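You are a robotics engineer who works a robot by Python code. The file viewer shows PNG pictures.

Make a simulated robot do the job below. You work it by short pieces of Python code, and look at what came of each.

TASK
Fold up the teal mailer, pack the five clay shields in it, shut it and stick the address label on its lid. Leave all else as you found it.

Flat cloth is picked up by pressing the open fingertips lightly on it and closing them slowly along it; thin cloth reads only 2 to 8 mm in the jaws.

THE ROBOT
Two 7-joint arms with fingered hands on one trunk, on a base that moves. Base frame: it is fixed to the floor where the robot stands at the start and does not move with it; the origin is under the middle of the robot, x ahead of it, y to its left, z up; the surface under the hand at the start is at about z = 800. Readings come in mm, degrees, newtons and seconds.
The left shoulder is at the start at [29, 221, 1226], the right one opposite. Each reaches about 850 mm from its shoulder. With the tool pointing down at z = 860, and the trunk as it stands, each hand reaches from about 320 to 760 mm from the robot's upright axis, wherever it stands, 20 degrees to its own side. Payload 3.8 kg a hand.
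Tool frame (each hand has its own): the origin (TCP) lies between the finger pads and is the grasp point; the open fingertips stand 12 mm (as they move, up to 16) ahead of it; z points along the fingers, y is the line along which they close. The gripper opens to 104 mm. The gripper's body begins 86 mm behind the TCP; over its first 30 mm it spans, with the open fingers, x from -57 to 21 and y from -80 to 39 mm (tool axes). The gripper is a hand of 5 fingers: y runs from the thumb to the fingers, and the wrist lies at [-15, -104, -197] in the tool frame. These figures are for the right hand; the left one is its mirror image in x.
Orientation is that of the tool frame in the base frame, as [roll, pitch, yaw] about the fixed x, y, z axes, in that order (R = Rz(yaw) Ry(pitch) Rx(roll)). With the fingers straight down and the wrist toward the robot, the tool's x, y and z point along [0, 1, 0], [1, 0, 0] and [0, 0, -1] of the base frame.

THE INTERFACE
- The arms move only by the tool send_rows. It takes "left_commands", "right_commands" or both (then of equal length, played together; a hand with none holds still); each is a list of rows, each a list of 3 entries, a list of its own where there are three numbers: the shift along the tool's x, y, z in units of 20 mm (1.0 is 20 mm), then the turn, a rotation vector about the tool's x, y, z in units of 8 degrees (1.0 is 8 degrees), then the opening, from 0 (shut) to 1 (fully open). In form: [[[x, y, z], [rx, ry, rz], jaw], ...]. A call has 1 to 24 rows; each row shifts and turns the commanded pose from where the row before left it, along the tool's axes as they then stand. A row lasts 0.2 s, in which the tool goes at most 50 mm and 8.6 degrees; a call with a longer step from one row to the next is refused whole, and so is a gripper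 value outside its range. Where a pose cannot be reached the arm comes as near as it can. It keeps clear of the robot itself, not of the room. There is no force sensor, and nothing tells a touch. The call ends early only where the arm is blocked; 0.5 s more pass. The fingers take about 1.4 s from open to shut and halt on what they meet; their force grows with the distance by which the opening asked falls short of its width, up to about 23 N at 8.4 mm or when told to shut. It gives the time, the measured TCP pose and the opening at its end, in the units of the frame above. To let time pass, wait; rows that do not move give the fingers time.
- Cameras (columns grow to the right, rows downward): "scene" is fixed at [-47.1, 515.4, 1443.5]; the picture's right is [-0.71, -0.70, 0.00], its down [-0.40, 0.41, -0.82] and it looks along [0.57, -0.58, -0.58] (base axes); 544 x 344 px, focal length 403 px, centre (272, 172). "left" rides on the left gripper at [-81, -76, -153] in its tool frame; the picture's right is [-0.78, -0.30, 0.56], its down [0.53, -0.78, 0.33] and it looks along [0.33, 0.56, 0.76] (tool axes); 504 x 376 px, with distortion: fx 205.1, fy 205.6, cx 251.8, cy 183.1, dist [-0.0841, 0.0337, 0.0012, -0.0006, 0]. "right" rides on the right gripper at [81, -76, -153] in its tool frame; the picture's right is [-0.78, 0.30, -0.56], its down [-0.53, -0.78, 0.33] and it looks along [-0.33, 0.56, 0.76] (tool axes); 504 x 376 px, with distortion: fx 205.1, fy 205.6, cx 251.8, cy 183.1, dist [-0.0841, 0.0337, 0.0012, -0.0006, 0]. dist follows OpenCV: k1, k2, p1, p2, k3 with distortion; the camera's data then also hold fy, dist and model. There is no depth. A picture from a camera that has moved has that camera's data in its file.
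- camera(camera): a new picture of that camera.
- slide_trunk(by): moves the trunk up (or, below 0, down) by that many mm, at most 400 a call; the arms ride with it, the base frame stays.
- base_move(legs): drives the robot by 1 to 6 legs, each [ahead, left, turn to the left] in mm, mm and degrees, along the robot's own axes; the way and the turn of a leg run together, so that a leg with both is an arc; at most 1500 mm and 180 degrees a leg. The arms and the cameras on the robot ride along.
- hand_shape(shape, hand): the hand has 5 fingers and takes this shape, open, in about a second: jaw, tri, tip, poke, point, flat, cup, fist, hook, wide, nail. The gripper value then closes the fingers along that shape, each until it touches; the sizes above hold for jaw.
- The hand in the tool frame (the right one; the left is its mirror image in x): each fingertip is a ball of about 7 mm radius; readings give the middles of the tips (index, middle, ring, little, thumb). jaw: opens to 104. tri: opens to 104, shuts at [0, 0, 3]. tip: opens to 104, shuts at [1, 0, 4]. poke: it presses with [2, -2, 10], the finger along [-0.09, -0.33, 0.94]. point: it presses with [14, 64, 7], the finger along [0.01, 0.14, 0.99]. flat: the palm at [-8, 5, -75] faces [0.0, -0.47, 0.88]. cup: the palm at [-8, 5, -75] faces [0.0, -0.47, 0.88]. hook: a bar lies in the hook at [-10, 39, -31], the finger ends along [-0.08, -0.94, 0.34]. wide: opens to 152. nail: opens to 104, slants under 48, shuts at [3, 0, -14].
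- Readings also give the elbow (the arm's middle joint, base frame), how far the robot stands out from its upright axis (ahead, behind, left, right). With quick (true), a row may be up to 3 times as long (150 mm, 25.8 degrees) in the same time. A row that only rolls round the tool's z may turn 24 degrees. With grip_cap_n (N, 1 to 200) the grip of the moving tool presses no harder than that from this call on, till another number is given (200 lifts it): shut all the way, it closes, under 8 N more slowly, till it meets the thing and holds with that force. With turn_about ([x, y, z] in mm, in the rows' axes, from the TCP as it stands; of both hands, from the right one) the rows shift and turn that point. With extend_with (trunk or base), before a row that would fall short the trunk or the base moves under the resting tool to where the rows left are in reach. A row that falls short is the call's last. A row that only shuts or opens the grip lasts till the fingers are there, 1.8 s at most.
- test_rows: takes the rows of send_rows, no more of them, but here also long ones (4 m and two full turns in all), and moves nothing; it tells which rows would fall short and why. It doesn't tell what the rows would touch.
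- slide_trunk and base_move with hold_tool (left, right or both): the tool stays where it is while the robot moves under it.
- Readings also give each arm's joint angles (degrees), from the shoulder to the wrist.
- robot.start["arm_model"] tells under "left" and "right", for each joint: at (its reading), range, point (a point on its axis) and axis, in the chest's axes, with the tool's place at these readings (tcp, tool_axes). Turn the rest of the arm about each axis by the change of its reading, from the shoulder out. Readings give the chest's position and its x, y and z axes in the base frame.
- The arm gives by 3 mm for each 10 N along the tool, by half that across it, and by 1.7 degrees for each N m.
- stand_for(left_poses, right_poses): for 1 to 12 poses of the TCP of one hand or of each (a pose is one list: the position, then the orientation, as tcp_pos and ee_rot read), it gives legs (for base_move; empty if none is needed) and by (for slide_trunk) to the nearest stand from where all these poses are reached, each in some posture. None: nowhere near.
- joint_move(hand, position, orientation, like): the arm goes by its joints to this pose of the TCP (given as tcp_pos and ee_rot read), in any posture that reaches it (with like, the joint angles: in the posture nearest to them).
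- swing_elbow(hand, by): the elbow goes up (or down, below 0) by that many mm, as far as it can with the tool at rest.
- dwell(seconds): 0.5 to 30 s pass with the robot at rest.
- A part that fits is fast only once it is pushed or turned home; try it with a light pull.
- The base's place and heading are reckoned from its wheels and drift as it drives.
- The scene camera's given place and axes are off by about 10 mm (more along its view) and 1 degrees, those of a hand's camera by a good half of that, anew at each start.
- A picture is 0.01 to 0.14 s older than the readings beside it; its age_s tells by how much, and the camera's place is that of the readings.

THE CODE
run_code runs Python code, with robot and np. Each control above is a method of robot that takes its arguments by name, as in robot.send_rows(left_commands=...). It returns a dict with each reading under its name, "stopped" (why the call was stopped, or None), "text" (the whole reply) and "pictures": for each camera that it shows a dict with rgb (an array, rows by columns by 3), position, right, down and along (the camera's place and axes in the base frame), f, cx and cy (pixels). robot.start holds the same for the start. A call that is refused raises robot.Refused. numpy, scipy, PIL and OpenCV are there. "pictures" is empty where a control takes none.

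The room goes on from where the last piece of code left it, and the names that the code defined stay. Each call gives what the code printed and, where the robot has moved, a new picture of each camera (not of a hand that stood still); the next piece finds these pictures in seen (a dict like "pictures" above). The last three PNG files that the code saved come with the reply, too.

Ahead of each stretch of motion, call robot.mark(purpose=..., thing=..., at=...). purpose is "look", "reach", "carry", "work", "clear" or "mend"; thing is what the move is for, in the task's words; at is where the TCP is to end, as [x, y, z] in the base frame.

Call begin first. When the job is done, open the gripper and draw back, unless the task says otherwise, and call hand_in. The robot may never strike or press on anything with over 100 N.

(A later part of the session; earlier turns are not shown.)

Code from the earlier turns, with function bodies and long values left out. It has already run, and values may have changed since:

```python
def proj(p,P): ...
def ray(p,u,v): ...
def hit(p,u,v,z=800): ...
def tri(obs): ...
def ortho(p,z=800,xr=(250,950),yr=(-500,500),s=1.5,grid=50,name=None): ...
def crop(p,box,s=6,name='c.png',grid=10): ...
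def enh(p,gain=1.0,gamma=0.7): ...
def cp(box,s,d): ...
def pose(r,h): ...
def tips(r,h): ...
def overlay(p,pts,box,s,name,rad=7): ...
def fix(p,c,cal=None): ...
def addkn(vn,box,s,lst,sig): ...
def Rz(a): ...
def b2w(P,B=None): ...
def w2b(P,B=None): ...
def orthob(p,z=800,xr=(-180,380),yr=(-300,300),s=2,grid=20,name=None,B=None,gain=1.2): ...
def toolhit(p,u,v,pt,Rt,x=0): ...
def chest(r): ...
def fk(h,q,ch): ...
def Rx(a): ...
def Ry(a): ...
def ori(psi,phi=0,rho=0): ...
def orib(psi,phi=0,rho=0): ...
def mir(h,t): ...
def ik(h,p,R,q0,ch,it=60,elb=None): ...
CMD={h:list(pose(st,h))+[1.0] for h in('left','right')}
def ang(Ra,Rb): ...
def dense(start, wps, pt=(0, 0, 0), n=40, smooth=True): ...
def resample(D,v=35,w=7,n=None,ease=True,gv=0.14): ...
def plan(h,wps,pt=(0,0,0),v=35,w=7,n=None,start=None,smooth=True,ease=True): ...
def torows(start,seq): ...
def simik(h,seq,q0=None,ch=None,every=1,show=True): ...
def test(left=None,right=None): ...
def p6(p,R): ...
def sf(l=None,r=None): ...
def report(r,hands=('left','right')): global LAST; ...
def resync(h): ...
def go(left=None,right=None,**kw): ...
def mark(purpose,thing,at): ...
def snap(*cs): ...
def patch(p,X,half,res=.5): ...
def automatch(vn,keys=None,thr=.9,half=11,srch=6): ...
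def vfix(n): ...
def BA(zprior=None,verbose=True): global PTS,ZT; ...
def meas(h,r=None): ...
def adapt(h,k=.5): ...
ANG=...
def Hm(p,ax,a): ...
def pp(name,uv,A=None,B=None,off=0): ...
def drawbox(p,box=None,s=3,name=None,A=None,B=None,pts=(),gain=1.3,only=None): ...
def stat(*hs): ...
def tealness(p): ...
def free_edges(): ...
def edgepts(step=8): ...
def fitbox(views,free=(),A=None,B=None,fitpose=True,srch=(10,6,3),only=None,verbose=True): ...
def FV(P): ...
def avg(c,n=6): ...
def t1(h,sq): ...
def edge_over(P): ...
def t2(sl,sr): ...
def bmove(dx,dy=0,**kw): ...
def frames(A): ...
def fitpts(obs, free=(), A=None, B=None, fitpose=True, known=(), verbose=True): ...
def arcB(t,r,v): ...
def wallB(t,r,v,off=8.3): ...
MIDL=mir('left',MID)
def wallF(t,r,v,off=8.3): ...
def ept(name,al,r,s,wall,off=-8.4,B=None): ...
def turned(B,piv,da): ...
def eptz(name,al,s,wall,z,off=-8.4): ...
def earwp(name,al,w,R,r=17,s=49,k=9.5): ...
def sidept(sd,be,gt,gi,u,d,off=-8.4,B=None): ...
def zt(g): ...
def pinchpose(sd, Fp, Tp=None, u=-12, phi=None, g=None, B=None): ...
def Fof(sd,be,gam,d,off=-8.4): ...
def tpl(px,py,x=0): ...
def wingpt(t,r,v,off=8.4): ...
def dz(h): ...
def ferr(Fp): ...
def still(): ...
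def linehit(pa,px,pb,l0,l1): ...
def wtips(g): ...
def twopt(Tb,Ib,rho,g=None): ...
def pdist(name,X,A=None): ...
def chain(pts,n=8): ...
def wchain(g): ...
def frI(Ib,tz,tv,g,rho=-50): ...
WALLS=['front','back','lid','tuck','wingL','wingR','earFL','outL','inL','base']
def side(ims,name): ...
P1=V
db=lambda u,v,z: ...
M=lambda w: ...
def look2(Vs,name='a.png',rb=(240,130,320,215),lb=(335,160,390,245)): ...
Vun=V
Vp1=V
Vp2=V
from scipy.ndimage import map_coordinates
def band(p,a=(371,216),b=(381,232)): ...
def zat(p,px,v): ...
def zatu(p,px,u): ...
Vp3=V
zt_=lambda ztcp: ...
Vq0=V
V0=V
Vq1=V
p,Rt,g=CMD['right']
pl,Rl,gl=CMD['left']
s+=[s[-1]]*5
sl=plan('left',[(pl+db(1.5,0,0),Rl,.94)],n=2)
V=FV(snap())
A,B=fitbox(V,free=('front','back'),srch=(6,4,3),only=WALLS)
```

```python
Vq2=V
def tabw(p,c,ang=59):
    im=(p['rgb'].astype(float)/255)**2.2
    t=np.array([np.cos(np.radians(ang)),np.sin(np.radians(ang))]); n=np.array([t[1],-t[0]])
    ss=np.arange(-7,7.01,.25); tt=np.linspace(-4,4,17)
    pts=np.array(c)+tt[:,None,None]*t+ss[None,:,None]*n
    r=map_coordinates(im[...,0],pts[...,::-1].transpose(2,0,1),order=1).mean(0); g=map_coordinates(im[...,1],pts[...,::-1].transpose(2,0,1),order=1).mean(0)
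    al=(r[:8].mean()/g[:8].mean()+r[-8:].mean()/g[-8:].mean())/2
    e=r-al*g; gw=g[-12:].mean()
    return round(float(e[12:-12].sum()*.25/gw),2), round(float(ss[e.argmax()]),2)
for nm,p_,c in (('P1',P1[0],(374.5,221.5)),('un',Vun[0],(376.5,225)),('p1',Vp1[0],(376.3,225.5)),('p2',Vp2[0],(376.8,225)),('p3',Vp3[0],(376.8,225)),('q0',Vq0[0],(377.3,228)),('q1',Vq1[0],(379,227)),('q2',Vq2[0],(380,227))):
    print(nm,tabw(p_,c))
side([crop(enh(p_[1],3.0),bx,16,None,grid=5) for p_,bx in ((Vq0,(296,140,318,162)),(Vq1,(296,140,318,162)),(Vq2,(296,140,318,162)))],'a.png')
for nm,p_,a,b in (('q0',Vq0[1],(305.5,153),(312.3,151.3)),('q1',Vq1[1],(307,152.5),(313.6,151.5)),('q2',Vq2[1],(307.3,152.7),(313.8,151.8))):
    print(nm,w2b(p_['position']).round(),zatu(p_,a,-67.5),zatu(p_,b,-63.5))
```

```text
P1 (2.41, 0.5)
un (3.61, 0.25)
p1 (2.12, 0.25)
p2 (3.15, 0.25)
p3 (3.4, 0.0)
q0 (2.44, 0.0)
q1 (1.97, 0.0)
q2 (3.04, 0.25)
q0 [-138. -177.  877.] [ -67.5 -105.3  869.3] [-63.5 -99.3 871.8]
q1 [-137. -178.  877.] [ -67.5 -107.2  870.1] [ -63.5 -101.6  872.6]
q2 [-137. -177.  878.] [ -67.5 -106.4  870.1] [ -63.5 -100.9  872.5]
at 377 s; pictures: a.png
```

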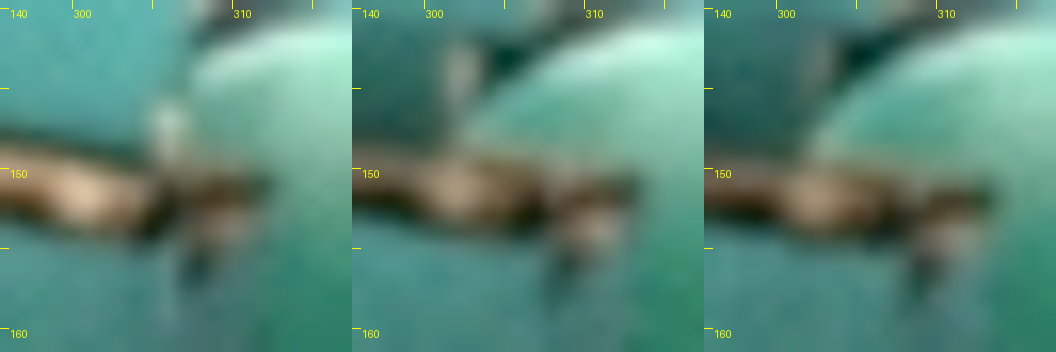

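```python
BOX=dict(c=np.array([482.8,125.8,0]),a=16.5); ANG.update(front=86.2,back=90); stat('left')
pl,Rl,gl=CMD['left']
sl=plan('left',[(pl+db(6,-1,0),Rl,.94),(pl+db(6.5,-9,0),Rl,.94)],n=4,ease=False)
mark('mend','teal mailer: hold the front and back walls upright',sl[-1][0])
r=go(sl,None)
p,Rt,g=CMD['right']
mark('work','teal mailer: press the right inner wall out and its top down',p)
r=go(None,[(p,Rt,0.0)]*5,grip_cap_n=6); stat()
V=FV(snap()); look2((Vq2,V),rb=(280,130,340,190))
A,B=fitbox(V,free=('front','back'),srch=(6,4,3),only=WALLS)
drawbox(V[0],(150,120,470,340),3,'c.png',A=A,B=B,gain=2,only=['front','back','outR','earFL'])
```

```text
left defl [-0.5  0.7 -1.3] tips [[69.0, 111.8, 845.5], [65.9, 120.4, 831.0], [-86.6, 105.0, 865.9]] tool [[-6.0, 78.4, -11.3], [11.0, 77.7, -8.8], [-4.8, -78.7, -10.3]]
left t 378.7 tcp [451.7 219.  845.2] err [-1.3  4.  -0.2] rot [-0.3  0.1 -0.4] gap 143.3 q [  71.   89. -104.  125.    2.  -11.  140.] elb [ 101.  512. 1152.]
right t 378.7 tcp [536.9  28.2 822.8] err [-1.6  0.3  4.8] rot [-0.4  1.1 -0.4] gap 10.7 q [ 66.  39. -88. 103.  51. -25. -50.] elb [ 284. -382. 1048.]
["left joints allow a turn about the tool's z of: [0.0, -170.0]"]
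left t 380.1 tcp [452.  216.7 847. ] err [-1.   1.7  1.6] rot [-0.3  0.1 -0.3] gap 143.8 q [  71.   89. -104.  125.    2.  -11.  140.] elb [ 101.  512. 1152.]
right t 380.1 tcp [536.9  28.5 823. ] err [-1.6  0.6  5. ] rot [-0.4  0.9 -0.4] gap 10.6 q [ 66.  39. -88. 103.  51. -25. -50.] elb [ 283. -383. 1052.]
["right joints allow a turn about the tool's z of: [80.0, -210.0]"]
left defl [-0.6  2.4  0.2] tips [[77.3, 103.4, 846.9], [72.3, 112.2, 833.1], [-82.8, 99.5, 870.4]] tool [[-5.8, 80.4, -10.9], [11.0, 77.7, -8.8], [-5.5, -81.4, -12.4]]
right defl [-1.6  1.5  4.4] tips [[22.5, -97.3, 815.7], [34.2, -96.0, 828.2], [26.2, -117.5, 822.1]] tool [[6.0, 11.8, 3.2], [-11.1, 12.4, 3.2], [-0.3, -8.8, 2.4]]
n [52, 108, 149] med 0.48 c [482.9 125.7] a 15.69 {'front': np.float64(91.5), 'back': np.float64(90.1)}
at 380 s; pictures: scene, left, a.png, b.png, c.png
```

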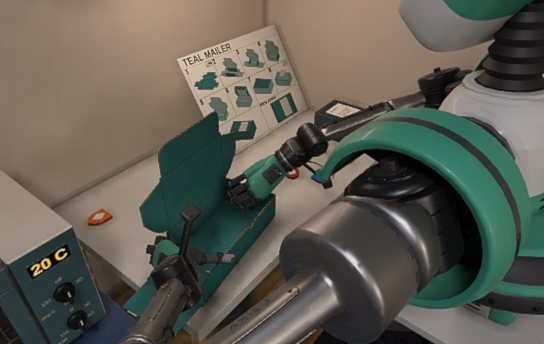

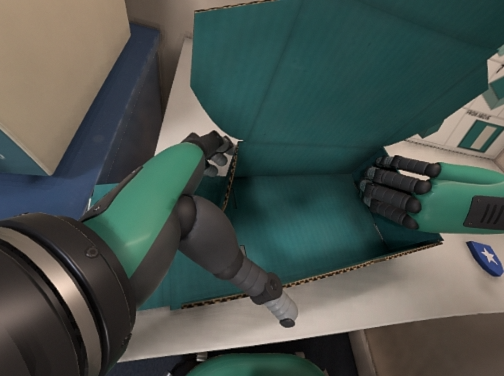

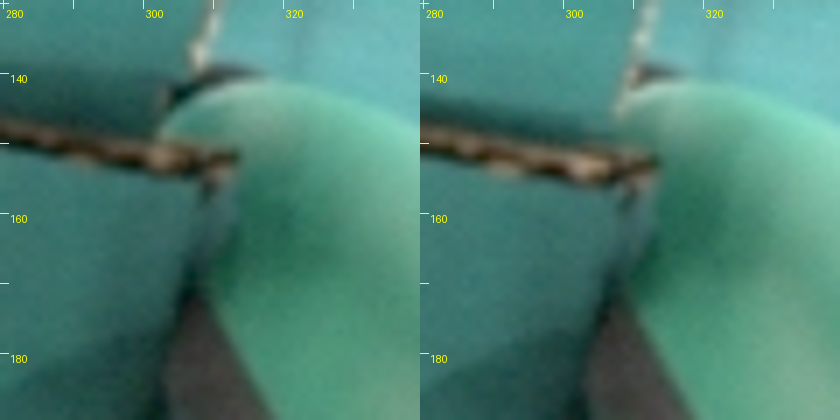

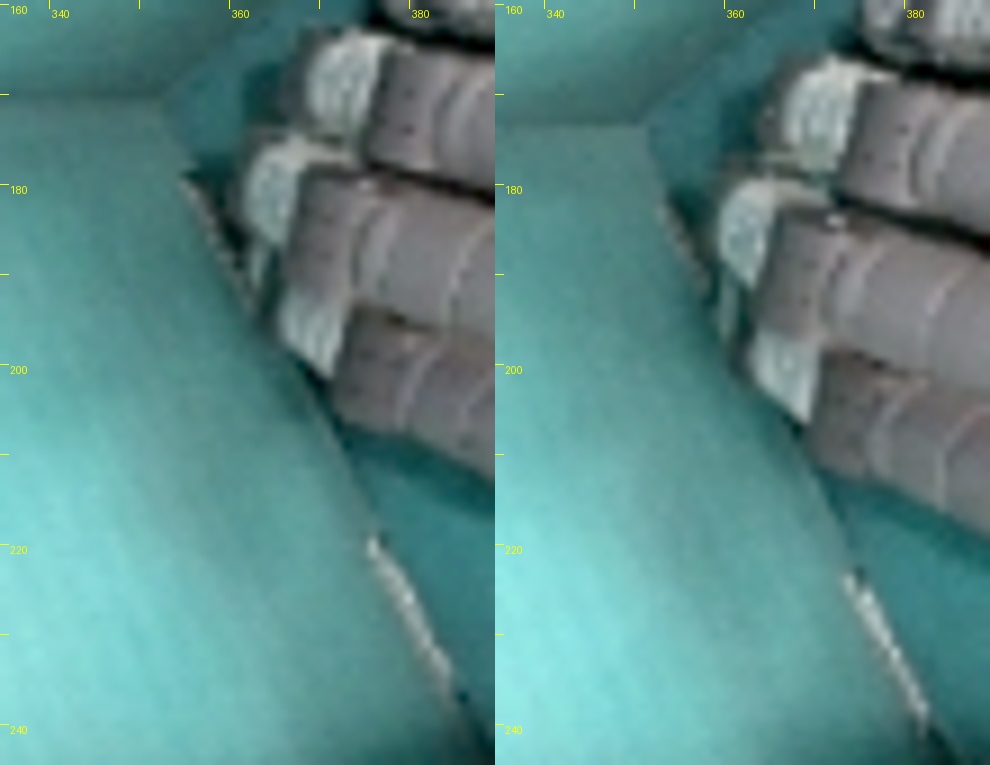

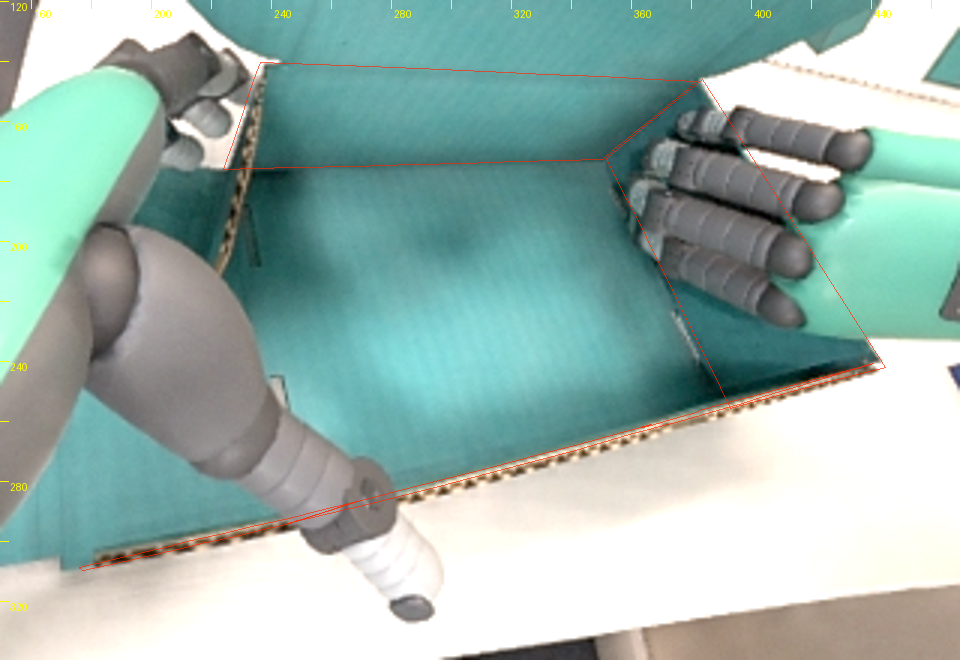

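```python
Vq3=V
s=plan('right',[(p+db(0,-1.5,-8),Rt,0.0)],n=5); s+=[s[-1]]*2
r=go(None,s); stat()
V=FV(snap()); look2((Vq3,V),rb=(280,130,340,190))
print(tabw(Vq3[0],(378,232)),tabw(V[0],(378,232)))
side([crop(enh(p_[1],3.0),(296,140,322,166),18,None,grid=5) for p_ in (Vq3,V)],'c.png')
```

```text
left t 381.8 tcp [451.8 216.7 847. ] err [-1.2  1.7  1.6] rot [-0.4  0.1 -0.2] gap 143.9 q [  71.   89. -104.  125.    2.  -11.  141.] elb [ 100.  512. 1152.]
right t 381.8 tcp [536.5  28.7 821.1] err [-2.4  2.2 11.1] rot [-0.1  1.4 -0.4] gap 9.0 q [ 66.  39. -88. 103.  52. -25. -50.] elb [ 282. -381. 1047.]
["right joints allow a turn about the tool's z of: [80.0, -210.0]"]
left defl [-0.7  1.9  1.3] tips [[76.1, 103.7, 846.7], [72.1, 112.3, 833.1], [-82.1, 98.6, 869.3]] tool [[-5.4, 79.5, -10.8], [11.0, 77.7, -8.8], [-5.3, -80.4, -11.1]]
right defl [-1.6  3.2 11.3] tips [[23.4, -97.9, 814.2], [33.9, -97.4, 826.9], [25.7, -118.1, 821.3]] tool [[5.0, 10.8, 3.9], [-11.5, 10.7, 2.9], [-1.0, -9.7, 1.5]]
(2.78, 0.5) (1.85, 0.25)
at 382 s; pictures: scene, a.png, b.png, c.png
```

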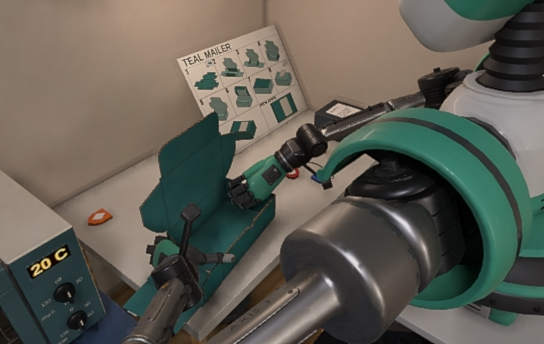

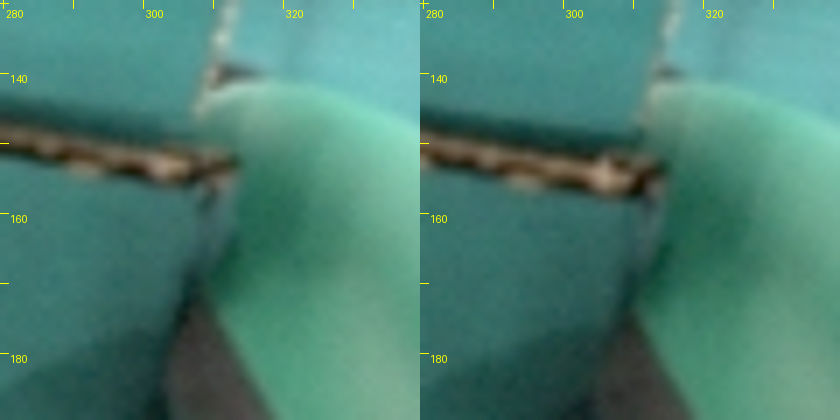

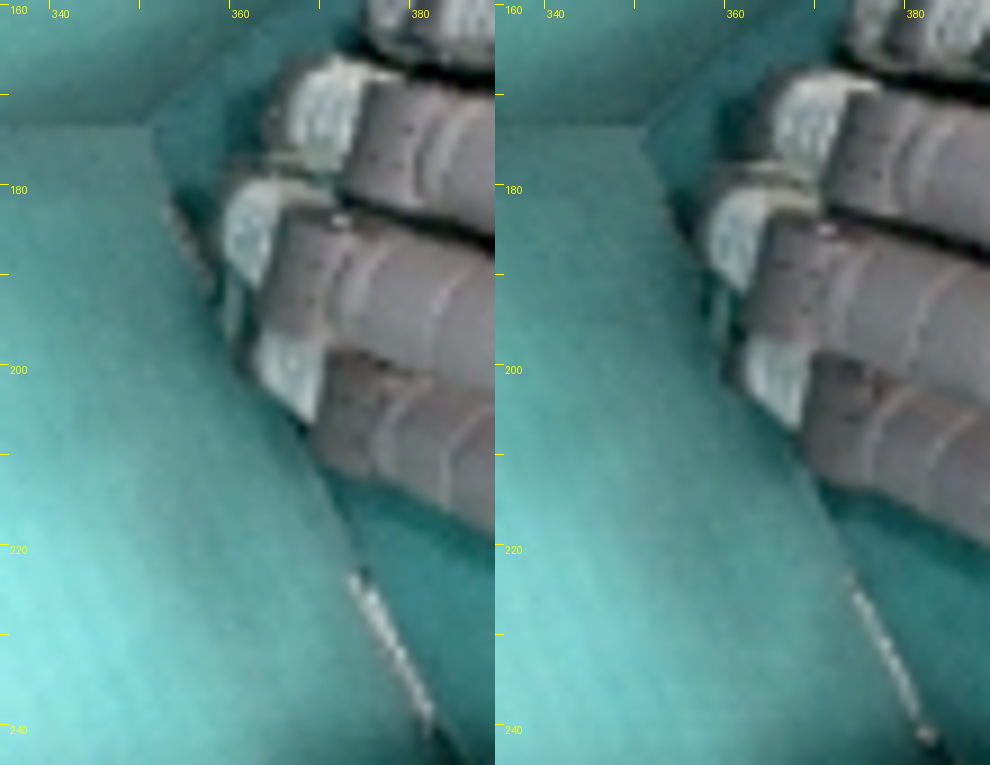

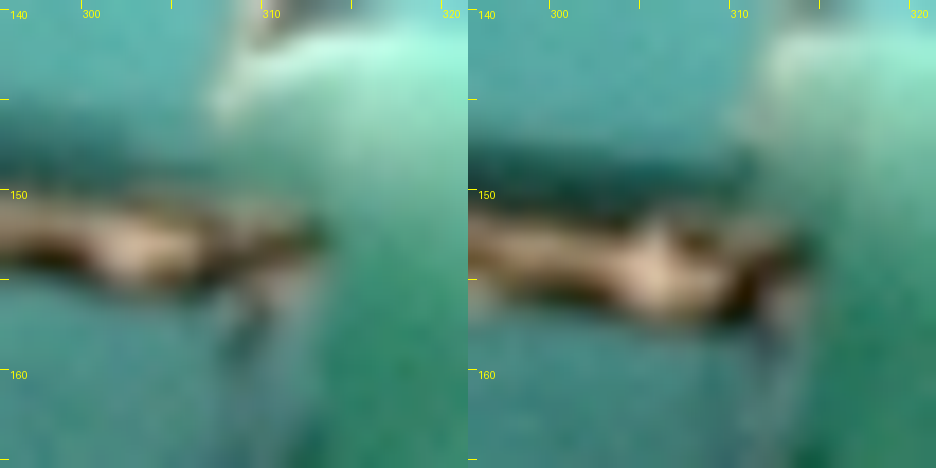

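```python
Vq4=V
s=plan('right',[(p+db(0,-2,-11),Rt,0.0)],n=3); s+=[s[-1]]*2
r=go(None,s,grip_cap_n=10); stat()
V=FV(snap()); look2((Vq4,V),rb=(280,130,340,190))
print(tabw(V[0],(378,232)))
side([crop(enh(p_[1],3.0),(296,140,322,166),18,None,grid=5) for p_ in (Vq4,V)],'c.png')
```

```text
left t 383.1 tcp [452.1 216.2 847. ] err [-0.9  1.2  1.6] rot [-0.4  0.1 -0.2] gap 142.3 q [  71.   89. -104.  125.    1.  -11.  141.] elb [ 101.  512. 1151.]
right t 383.1 tcp [536.2  28.8 820.6] err [-2.9  2.8 13.6] rot [-0.2  1.5 -0.4] gap 8.3 q [ 66.  39. -88. 103.  52. -25. -50.] elb [ 282. -381. 1047.]
["right joints allow a turn about the tool's z of: [80.0, -210.0]"]
left defl [-0.3  1.8  1.2] tips [[76.3, 103.1, 846.7], [72.2, 111.8, 833.1], [-81.2, 97.6, 868.2]] tool [[-5.4, 79.5, -10.8], [11.0, 77.7, -8.8], [-4.8, -79.5, -10.1]]
right defl [-2.   3.7 13.8] tips [[22.8, -98.1, 814.0], [33.7, -97.2, 826.4], [25.5, -117.3, 820.6]] tool [[5.0, 10.4, 3.5], [-11.5, 10.7, 2.9], [-0.9, -9.1, 1.7]]
(2.04, 0.0)
at 383 s; pictures: scene, a.png, b.png, c.png
```

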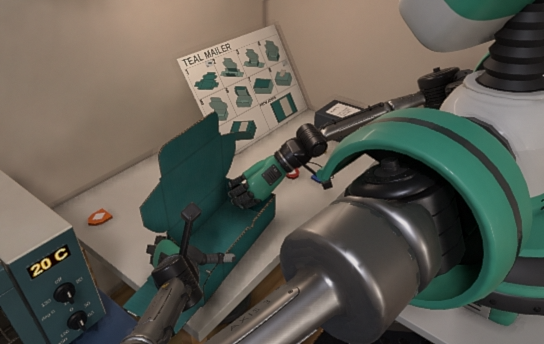

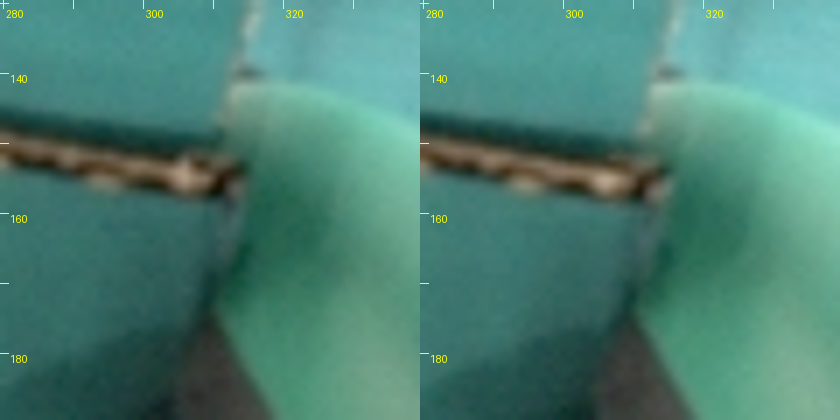

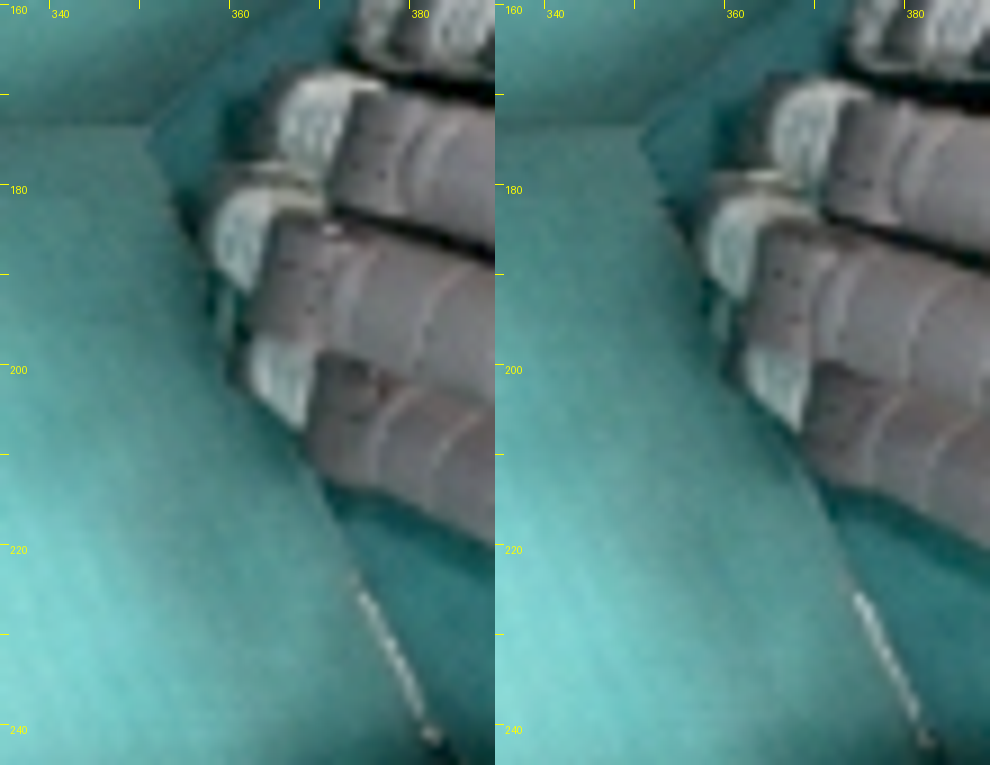

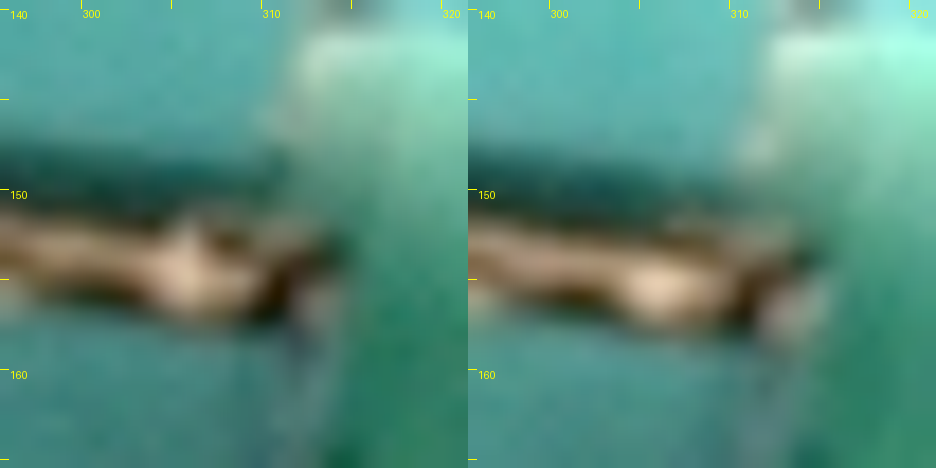

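```python
Vq5=V
s=plan('right',[(p+db(0,1,-4),Rt,.25)],n=3); s+=plan('right',[(p+db(1,5,17),orib(90,-4,-45),.42)],n=6,start=s[-1]); s+=[s[-1]]
mark('work','teal mailer: check that the right tabs hold',s[-1][0])
r=go(None,s,grip_cap_n=200); stat()
V=FV(snap()); look2((Vq5,V),rb=(260,125,340,200))
```

```text
left t 385.5 tcp [453.8 213.9 846.6] err [ 0.8 -1.1  1.2] rot [-0.2 -0.   0. ] gap 143.0 q [  71.   89. -104.  125.    1.  -12.  141.] elb [ 101.  512. 1151.]
right t 385.5 tcp [537.   32.2 835. ] err [-1.1 -0.8  0. ] rot [-0.  -0.2 -0.2] gap 42.8 q [ 65.  38. -85. 105.  49. -30. -45.] elb [ 284. -379. 1044.]
["right joints allow a turn about the tool's z of: [80.0, -210.0]"]
left defl [ 0.7 -0.1  1.2] tips [[77.2, 100.8, 846.5], [73.2, 109.4, 832.9], [-81.5, 95.8, 870.2]] tool [[-5.4, 79.5, -10.8], [11.0, 77.7, -8.8], [-5.8, -81.1, -12.7]]
right defl [-1.2 -0.2  0.2] tips [[26.2, -76.3, 826.1], [38.0, -76.9, 838.9], [25.8, -135.1, 834.3]] tool [[5.8, 29.3, 4.7], [-11.6, 28.6, 4.1], [0.2, -29.8, 3.0]]
at 385 s; pictures: scene, right, a.png, b.png
```

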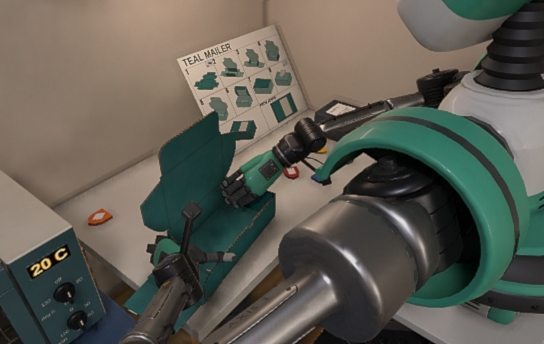

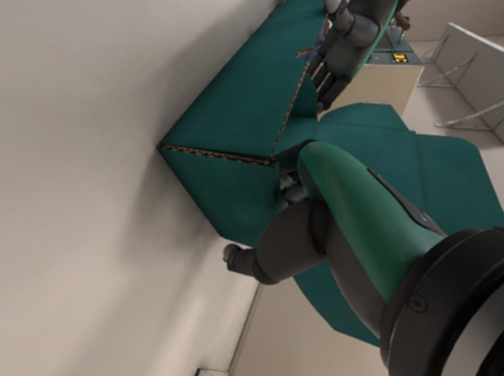

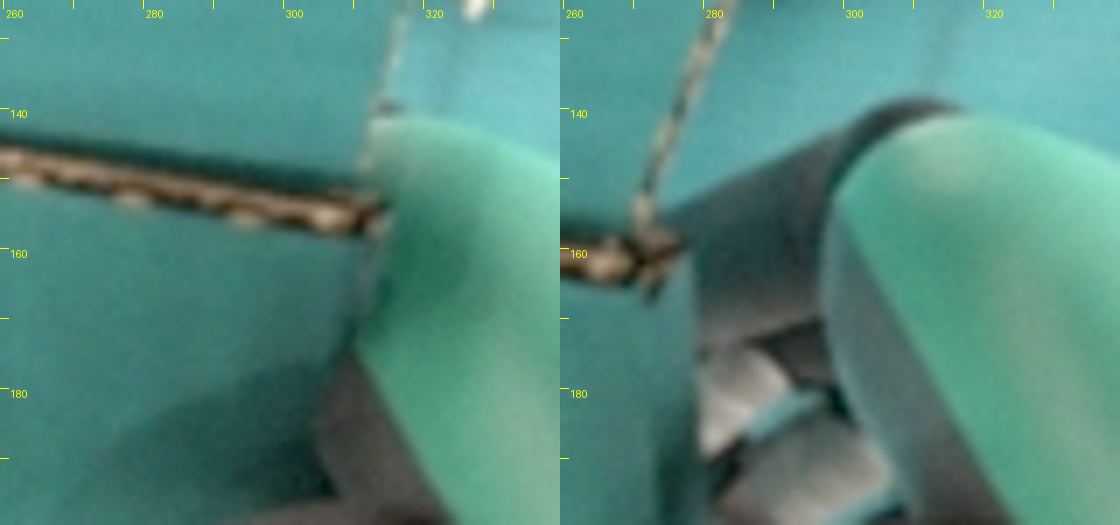

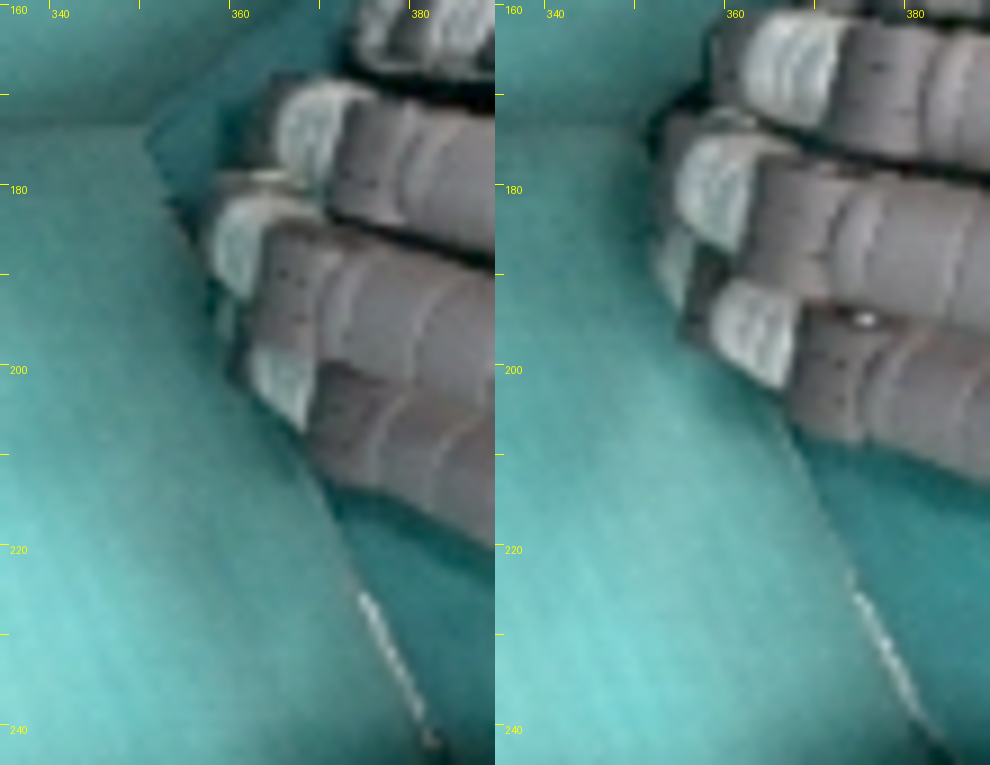

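```python
BOX=dict(c=np.array([482.9,125.7,0]),a=15.9); ANG.update(front=89.5,back=90,outR=90,topR=90,inR=90)
RA=Rz(-3.5)@Rt; pA=p+db(0,0.5,-2.5)
s=plan('right',[(pA+db(0,1,12),RA,.25)],n=3); s+=plan('right',[(pA,RA,0.0)],n=4,start=s[-1]); s+=[s[-1]]*2
mark('reach','teal mailer: hold it by the locked right side wall',pA)
r=go(None,s); stat()
V=FV(snap())
A,B=fitbox(V,free=('front','back'),srch=(6,4,3),only=WALLS)
drawbox(V[2],(110,150,300,344),5,'a.png',A=A,B=B,gain=1.3)
drawbox(V[0],None,2,'b.png',A=A,B=B,gain=1.6)
```

```text
left t 387.8 tcp [451.5 216.  844.9] err [-1.5  1.  -0.5] rot [-0.3  0.1  0.2] gap 143.8 q [  71.   89. -104.  125.    1.  -12.  141.] elb [ 101.  512. 1151.]
right t 387.8 tcp [536.5  30.2 820.7] err [-1.9  1.8  5.2] rot [ 0.1 -0.2  0.4] gap 1.2 q [ 61.  39. -84. 104.  42. -27. -44.] elb [ 274. -382. 1034.]
["right joints allow a turn about the tool's z of: [70.0, -210.0]"]
left defl [-1.2  0.7  0.2] tips [[74.4, 104.6, 844.7], [70.3, 113.1, 831.1], [-83.0, 97.0, 866.4]] tool [[-5.4, 79.5, -10.8], [11.0, 77.7, -8.8], [-4.6, -79.6, -10.9]]
right defl [-1.9  2.   5.3] tips [[24.2, -101.4, 811.0], [35.0, -100.5, 826.2], [25.3, -119.7, 817.9]] tool [[7.9, 5.6, 5.2], [-10.6, 6.1, 3.1], [2.3, -13.0, 2.7]]
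n [63, 90, 149] med 0.66 c [485.3 121.5] a 15.60 {'front': np.float64(91.8), 'back': np.float64(90.0)}
at 388 s; pictures: scene, right, a.png, b.png
```

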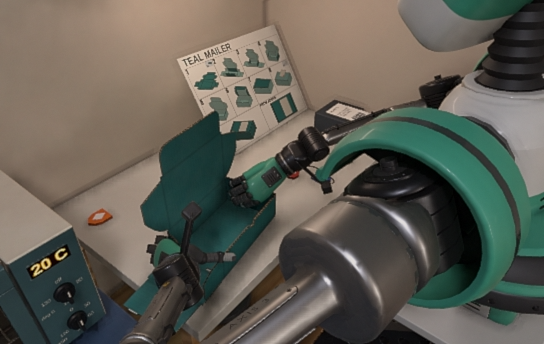

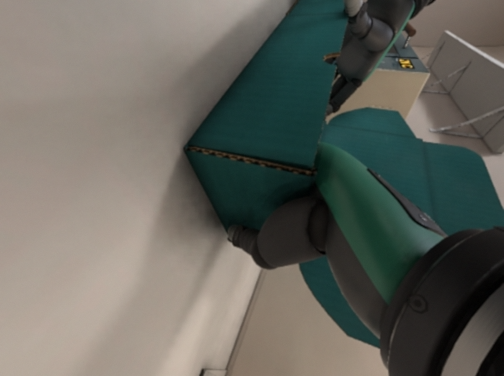

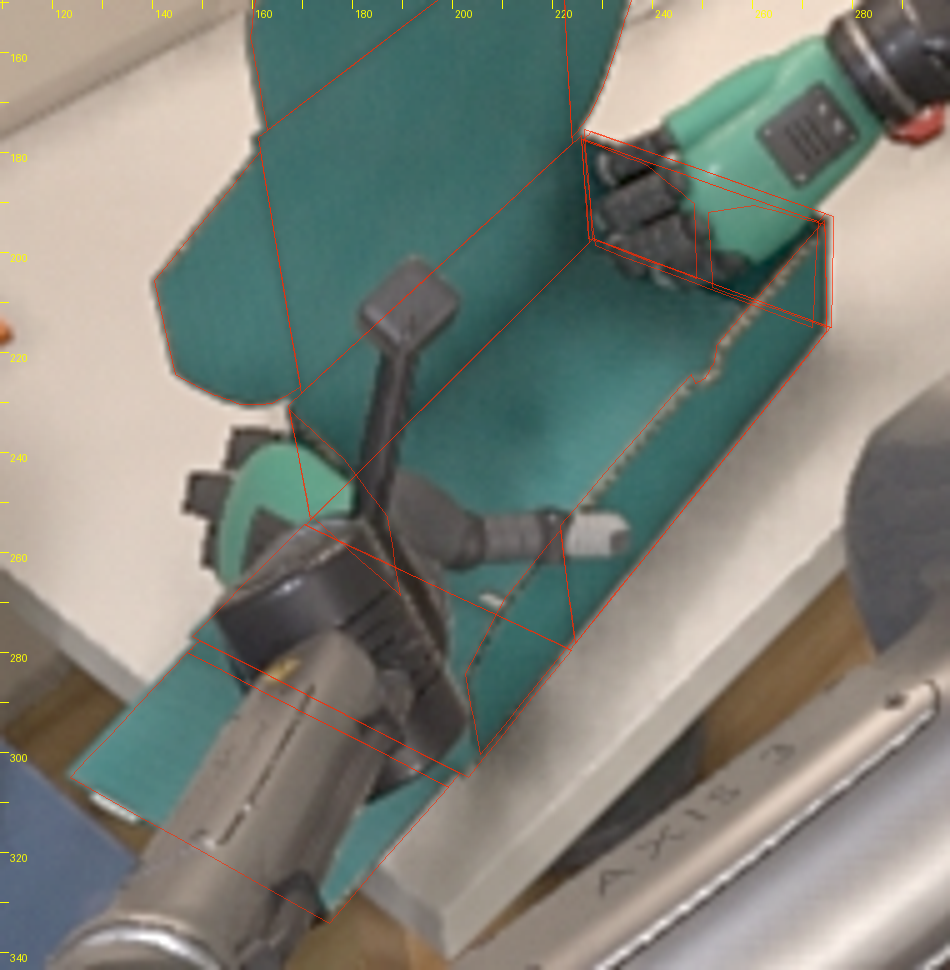

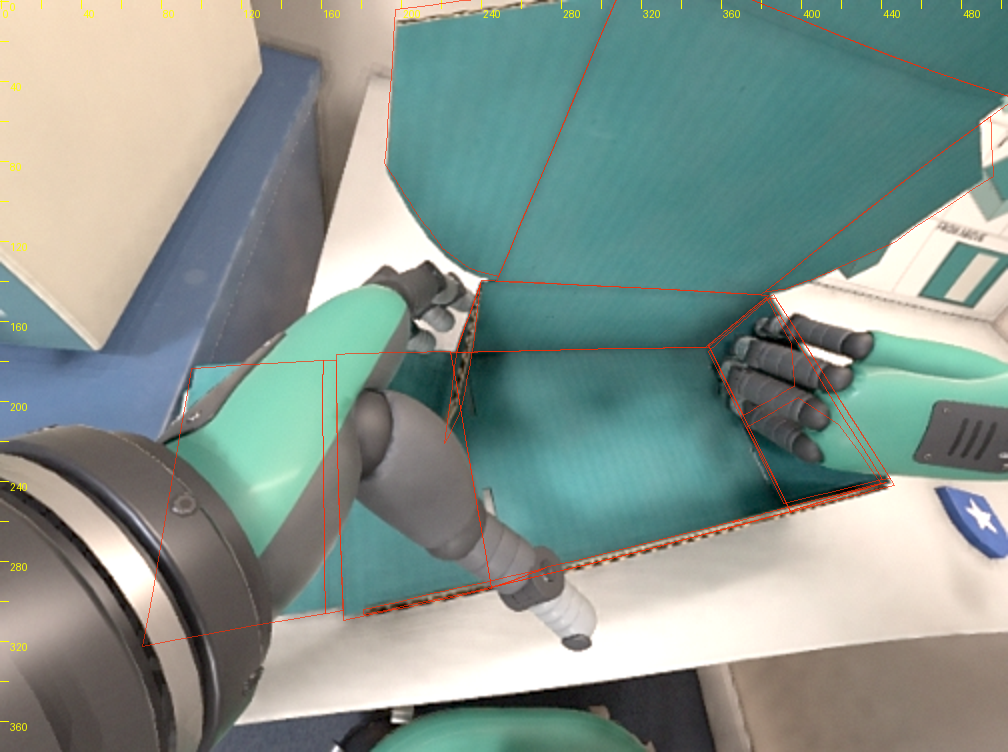

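```python
BOX=dict(c=np.array([484.8,122.0,0]),a=15.7); ANG.update(earBL=80); stat('left')
W1,_=twopt((-86,102,881),(79,106,844),-50,1); W2,_=twopt((-82,110,888),(79,128,846),-50,1)
TJ=np.array([0,-60.5,1.5])
s1=plan('left',[M(W1),M(W2)],pt=MIDL,v=10,w=4,ease=False)
a=(b2w((27,136,862)),orib(6,-17,-46),.95); b=(b2w((12,118,908)),orib(-16,-10,-32),.8)
Tt=lambda w:(w[0]-w[1]@MIDL+w[1]@TJ,w[1],w[2])
Re=orib(-72,25)
s2=plan('left',[Tt(a),Tt(b),(b2w((-92,152,885)),orib(-55,15,-10),.69),(b2w((-84,151,849)),Re,.69)],pt=TJ,v=33,w=7.5,start=s1[-1],ease=False)
def earT(al,s=46,off=9.5): a=np.radians(al); return b2w((-67+s*np.sin(a)-off*np.cos(a),105+s*np.cos(a)+off*np.sin(a),849))
s3=plan('left',[(earT(al),Re,.69) for al in (0,30,60,90,120,145,160)],pt=TJ,v=12,start=s2[-1])
print(len(s1),len(s2),len(s3)); t2(s1+s2,None); t2(s1+s2+s3,None); simik('left',s1+s2+s3,every=5)
def clear(seq,pairs,A=None):
    for i,(p_,R_,g) in enumerate(seq):
        C={k:p_+chain(v)@R_.T for k,v in wchain(max(g,.7)).items()}; C['ring']=C['mid']+R_@[17,2,-4]; C['lit']=C['mid'][3:]+R_@[32,0,-14]
        print(i,'%.2f'%g,{k:min((round(float(pdist(n,C[k],A).min())),n) for n in pairs) for k in C})
clear(s1+s2+s3[-1:],['wingL','back','lid','earBL','front','earFL'])
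```

```text
left defl [-1.2  0.7  0.2] tips [[73.2, 108.9, 844.7], [69.0, 117.5, 831.1], [-84.2, 100.8, 866.4]] tool [[-5.4, 79.5, -10.8], [11.0, 77.7, -8.8], [-4.6, -79.6, -10.9]]
4 14 13
18 ['every row is in reach']
24 ['every row is in reach']
0 [453. 211. 849.] q [  74.   88. -105.  125.   20.  -11.  126.] e0.0 elb [ 103.  511. 1152.] wr [324. 341. 978.]
5 [422. 247. 881.] q [ 69.  99. -94. 126. 100. -15.  42.] e0.0 elb [  57.  514. 1179.] wr [ 317.  387. 1021.]
10 [407. 230. 928.] q [ 75.  99. -85. 133.  94. -33.  23.] e0.0 elb [  56.  513. 1182.] wr [ 332.  355. 1097.]
15 [399. 206. 896.] q [ 72.  98. -94. 134. 105. -15. -29.] e0.0 elb [  59.  514. 1177.] wr [ 309.  343. 1047.]
20 [421. 207. 876.] q [  84.   93. -109.  125.  149.  -18.  -87.] e0.0 elb [  83.  513. 1161.] wr [ 335.  363. 1011.]
25 [465. 176. 876.] q [  87.   82. -109.  119.  145.  -14.  -78.] e0.0 elb [ 137.  505. 1153.] wr [ 379.  333. 1011.]
30 [457. 128. 876.] q [  99.   75. -124.  123.  132.   -4.  -62.] e0.0 elb [ 169.  497. 1162.] wr [ 370.  285. 1011.]
0 0.97 {'idx': (7, 'back'), 'th': (9, 'front'), 'mid': (9, 'back'), 'ring': (22, 'back'), 'lit': (45, 'earBL')}
1 1.00 {'idx': (8, 'back'), 'th': (16, 'front'), 'mid': (11, 'back'), 'ring': (24, 'back'), 'lit': (46, 'earBL')}
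2 1.00 {'idx': (15, 'back'), 'th': (20, 'front'), 'mid': (21, 'back'), 'ring': (33, 'back'), 'lit': (55, 'earBL')}
3 1.00 {'idx': (25, 'back'), 'th': (24, 'earFL'), 'mid': (31, 'back'), 'ring': (44, 'back'), 'lit': (65, 'earBL')}
4 0.98 {'idx': (25, 'wingL'), 'th': (37, 'earFL'), 'mid': (38, 'earBL'), 'ring': (52, 'earBL'), 'lit': (74, 'earBL')}
5 0.96 {'idx': (20, 'wingL'), 'th': (52, 'earFL'), 'mid': (35, 'wingL'), 'ring': (50, 'wingL'), 'lit': (67, 'wingL')}
6 0.91 {'idx': (23, 'wingL'), 'th': (65, 'earFL'), 'mid': (27, 'wingL'), 'ring': (38, 'wingL'), 'lit': (52, 'wingL')}
7 0.87 {'idx': (33, 'wingL'), 'th': (79, 'earFL'), 'mid': (33, 'wingL'), 'ring': (31, 'wingL'), 'lit': (38, 'wingL')}
8 0.82 {'idx': (43, 'wingL'), 'th': (85, 'earFL'), 'mid': (41, 'wingL'), 'ring': (35, 'wingL'), 'lit': (32, 'wingL')}
9 0.79 {'idx': (49, 'wingL'), 'th': (83, 'earFL'), 'mid': (45, 'wingL'), 'ring': (38, 'wingL'), 'lit': (32, 'wingL')}
10 0.77 {'idx': (56, 'lid'), 'th': (76, 'earFL'), 'mid': (50, 'wingL'), 'ring': (40, 'wingL'), 'lit': (34, 'wingL')}
11 0.75 {'idx': (64, 'lid'), 'th': (67, 'earFL'), 'mid': (56, 'lid'), 'ring': (45, 'lid'), 'lit': (37, 'wingL')}
12 0.73 {'idx': (72, 'lid'), 'th': (56, 'earFL'), 'mid': (62, 'lid'), 'ring': (49, 'lid'), 'lit': (41, 'wingL')}
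13 0.71 {'idx': (75, 'front'), 'th': (44, 'earFL'), 'mid': (69, 'lid'), 'ring': (56, 'lid'), 'lit': (46, 'wingL')}
14 0.69 {'idx': (64, 'front'), 'th': (34, 'earFL'), 'mid': (71, 'front'), 'ring': (63, 'lid'), 'lit': (53, 'lid')}
15 0.69 {'idx': (55, 'front'), 'th': (26, 'earFL'), 'mid': (62, 'front'), 'ring': (71, 'lid'), 'lit': (61, 'lid')}
16 0.69 {'idx': (44, 'front'), 'th': (19, 'earFL'), 'mid': (52, 'front'), 'ring': (66, 'front'), 'lit': (69, 'lid')}
17 0.69 {'idx': (32, 'front'), 'th': (16, 'earFL'), 'mid': (40, 'front'), 'ring': (55, 'front'), 'lit': (72, 'front')}
18 0.69 {'idx': (61, 'front'), 'th': (25, 'front'), 'mid': (64, 'lid'), 'ring': (48, 'lid'), 'lit': (37, 'lid')}
at 388 s; pictures: scene
```

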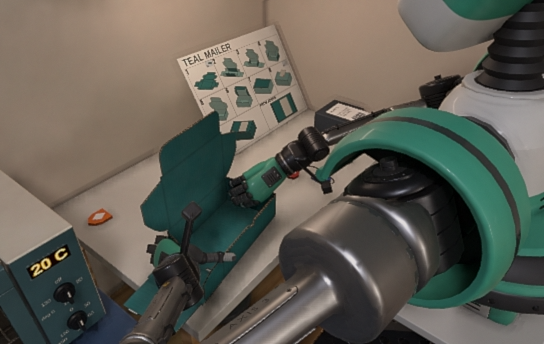

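```python
mark('reach','teal mailer: left front ear',s2[-1][0])
r=go(s1+s2,None)
V=FV(snap()); A,B=fitbox(V,free=('front','back'),srch=(6,4,3),only=WALLS); stat('left')
if abs(B['a']-BOX['a'])<2 and np.linalg.norm(B['c']-BOX['c'])<6 and A['front']>83 and not r.get('stopped'):
    mark('work','teal mailer: fold the left front ear in',s3[-1][0])
    r=go(s3,None); stat()
    V=FV(snap())
crop(enh(V[2],1.4),(120,170,290,330),6,'a.png',grid=10)
crop(enh(V[0],1.6),(0,0,504,376),2,'b.png',grid=50)
```

```text
left t 392.0 tcp [392.5 199.5 876.6] err [-0.6 -0.   0.7] rot [ 0.1 -0.   0. ] gap 96.9 q [  76.   97. -103.  130.  150.  -16.  -90.] elb [  66.  515. 1169.]
right t 392.0 tcp [536.1  28.8 819.4] err [-2.3  0.4  3.9] rot [0.  0.1 0.2] gap 0.6 q [ 62.  39. -84. 104.  42. -28. -43.] elb [ 276. -381. 1035.]
["left joints allow a turn about the tool's z of: [180.0, -40.0]"]
n [111, 111, 142] med 0.60 c [486.8 121.3] a 15.52 {'front': np.float64(87.5), 'back': np.float64(90.0)}
left defl [-0.4  0.8  0.8] tips [[-56.6, 45.3, 898.0], [-39.2, 50.3, 897.8], [-84.3, 150.9, 850.2]] tool [[-6.0, 59.0, 3.8], [12.1, 59.5, 4.3], [0.2, -60.0, 1.3]]
left t 396.6 tcp [456.8 127.  876.7] err [ 0.3 -1.1  0.8] rot [-0.1  0.1 -0.1] gap 94.7 q [  97.   76. -120.  124.  119.   -5.  -49.] elb [ 167.  497. 1156.]
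right t 396.6 tcp [537.5  28.2 820.1] err [-0.9 -0.2  4.6] rot [-0.1  0.1 -0.1] gap 0.4 q [ 62.  39. -84. 105.  42. -28. -43.] elb [ 278. -382. 1033.]
["left joints allow a turn about the tool's z of: [0.0, 0.0]"]
left defl [ 0.3 -0.6  1.2] tips [[-14.3, -41.9, 898.2], [3.1, -36.9, 897.9], [-41.0, 59.6, 850.4]] tool [[-6.0, 59.0, 3.8], [12.1, 59.5, 4.3], [-0.1, -56.1, 2.9]]
right defl [-0.8  0.5  4.8] tips [[24.7, -99.8, 812.4], [35.3, -98.6, 825.2], [27.0, -117.9, 819.5]] tool [[6.1, 5.2, 4.3], [-10.5, 6.1, 3.5], [-0.5, -13.2, 2.6]]
at 398 s; pictures: scene, left, a.png, b.png
```

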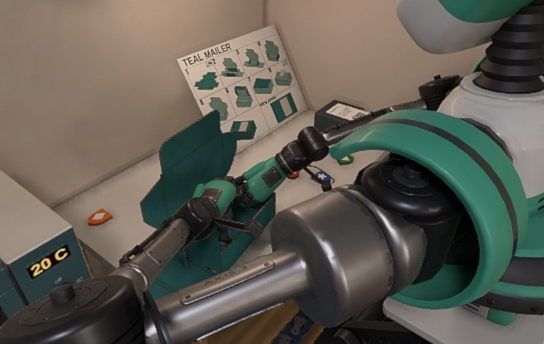

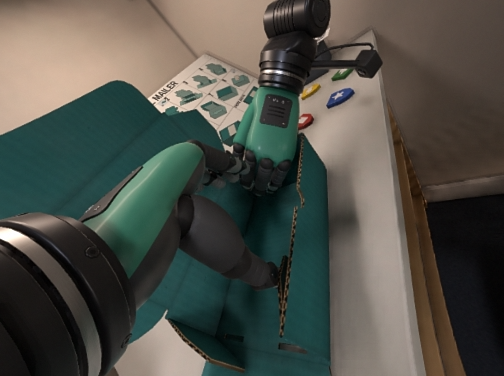

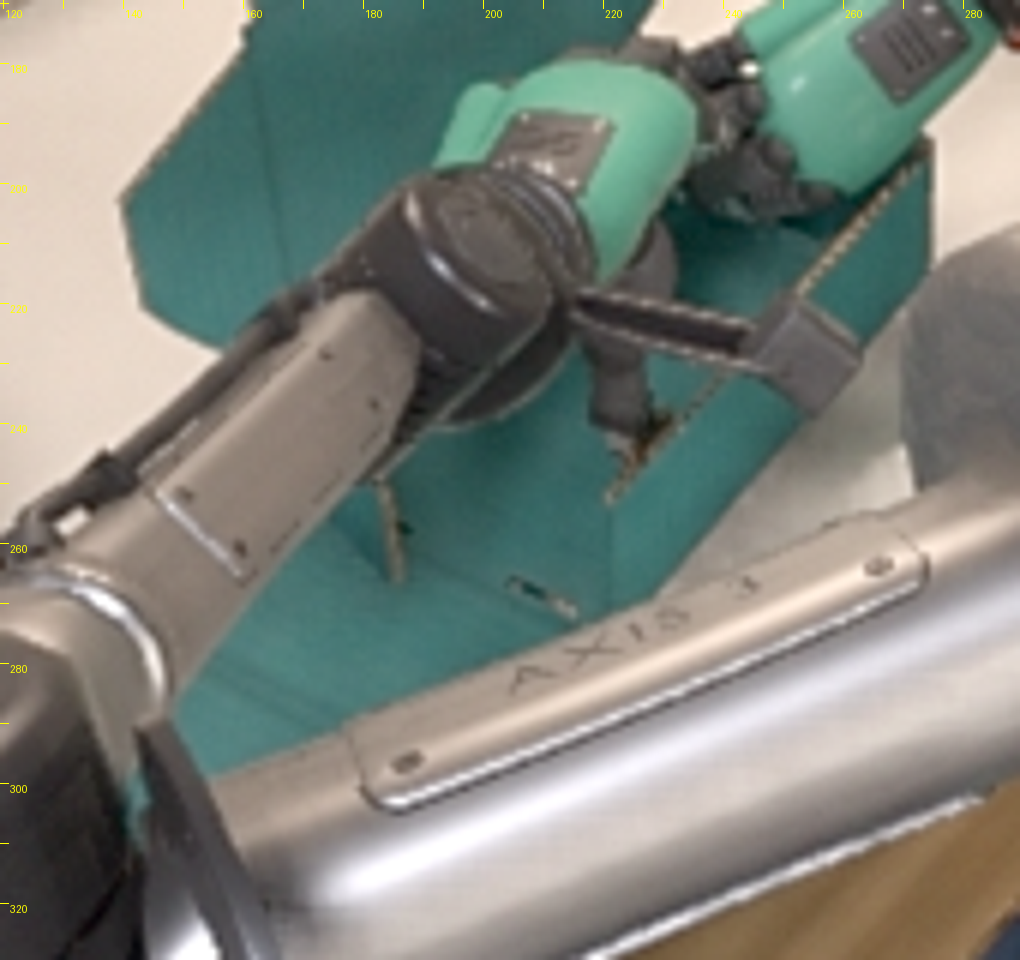

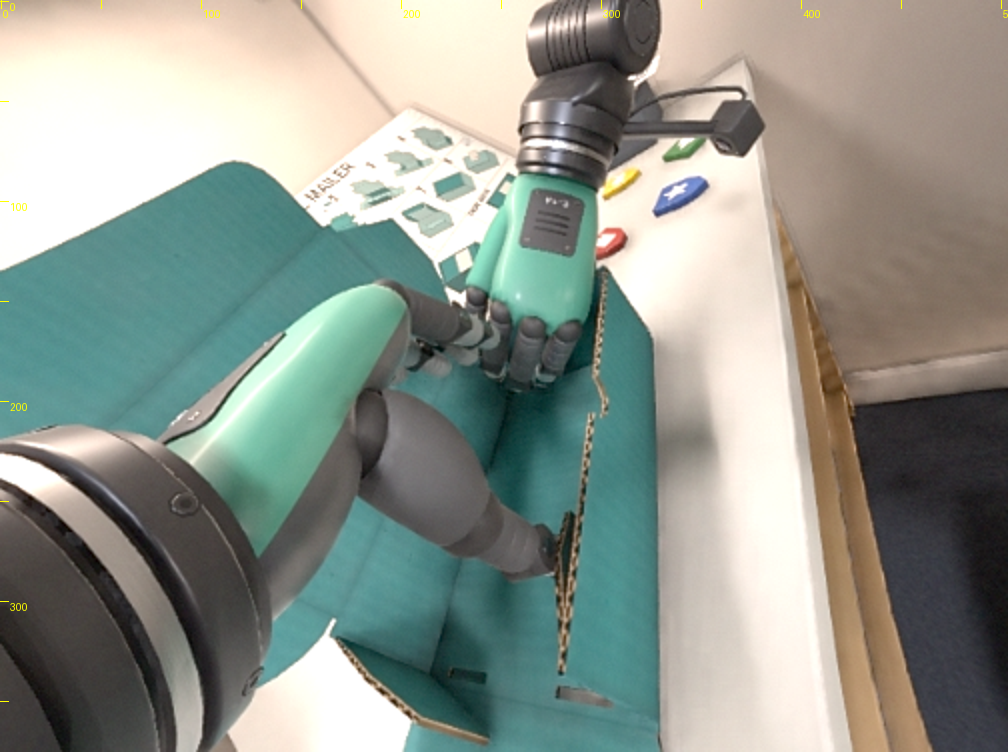

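```python
A,B=fitbox(V,free=('front','back'),A=dict(ANG,front=86),srch=(6,4,3),only=['front','back','lid','tuck','wingL','wingR','outL','inL','base'])
A2,B2=fitpts([(V[0],'earBL',(70,167.5),(244,371)),(V[0],'earBL',(116,167.5),(207,359.5)),(V[0],'earBL',(131,105),(168,318.5)),
   (V[2],'earBL',(70,167.5),(185.5,266.5)),(V[2],'earBL',(116,167.5),(183.5,250.5)),
   (V[0],'earFL',(-116,167.5),(284,256)),(V[0],'earFL',(-129,142),(278.5,280)),(V[0],'front',(-133.5,105),(281,337))],free=('earBL','earFL','front'),A=dict(A,earFL=155,earBL=70),B=B,fitpose=False)
drawbox(V[0],(150,230,350,376),5,'a.png',A=A2,B=B,gain=1.8,only=['front','earFL','earBL','back','base'])
```

```text
n [87, 90, 107] med 0.50 c [489.3 121. ] a 14.70 {'front': np.float64(88.5), 'back': np.float64(90.3)}
res [2.4 1.3 1.3 1.8 1.9 1.1 2.6 1.3] c [489.3 121. ] a 14.70 {'earBL': 71.2, 'earFL': 162.9, 'front': 88.5}
at 398 s; pictures: a.png
```

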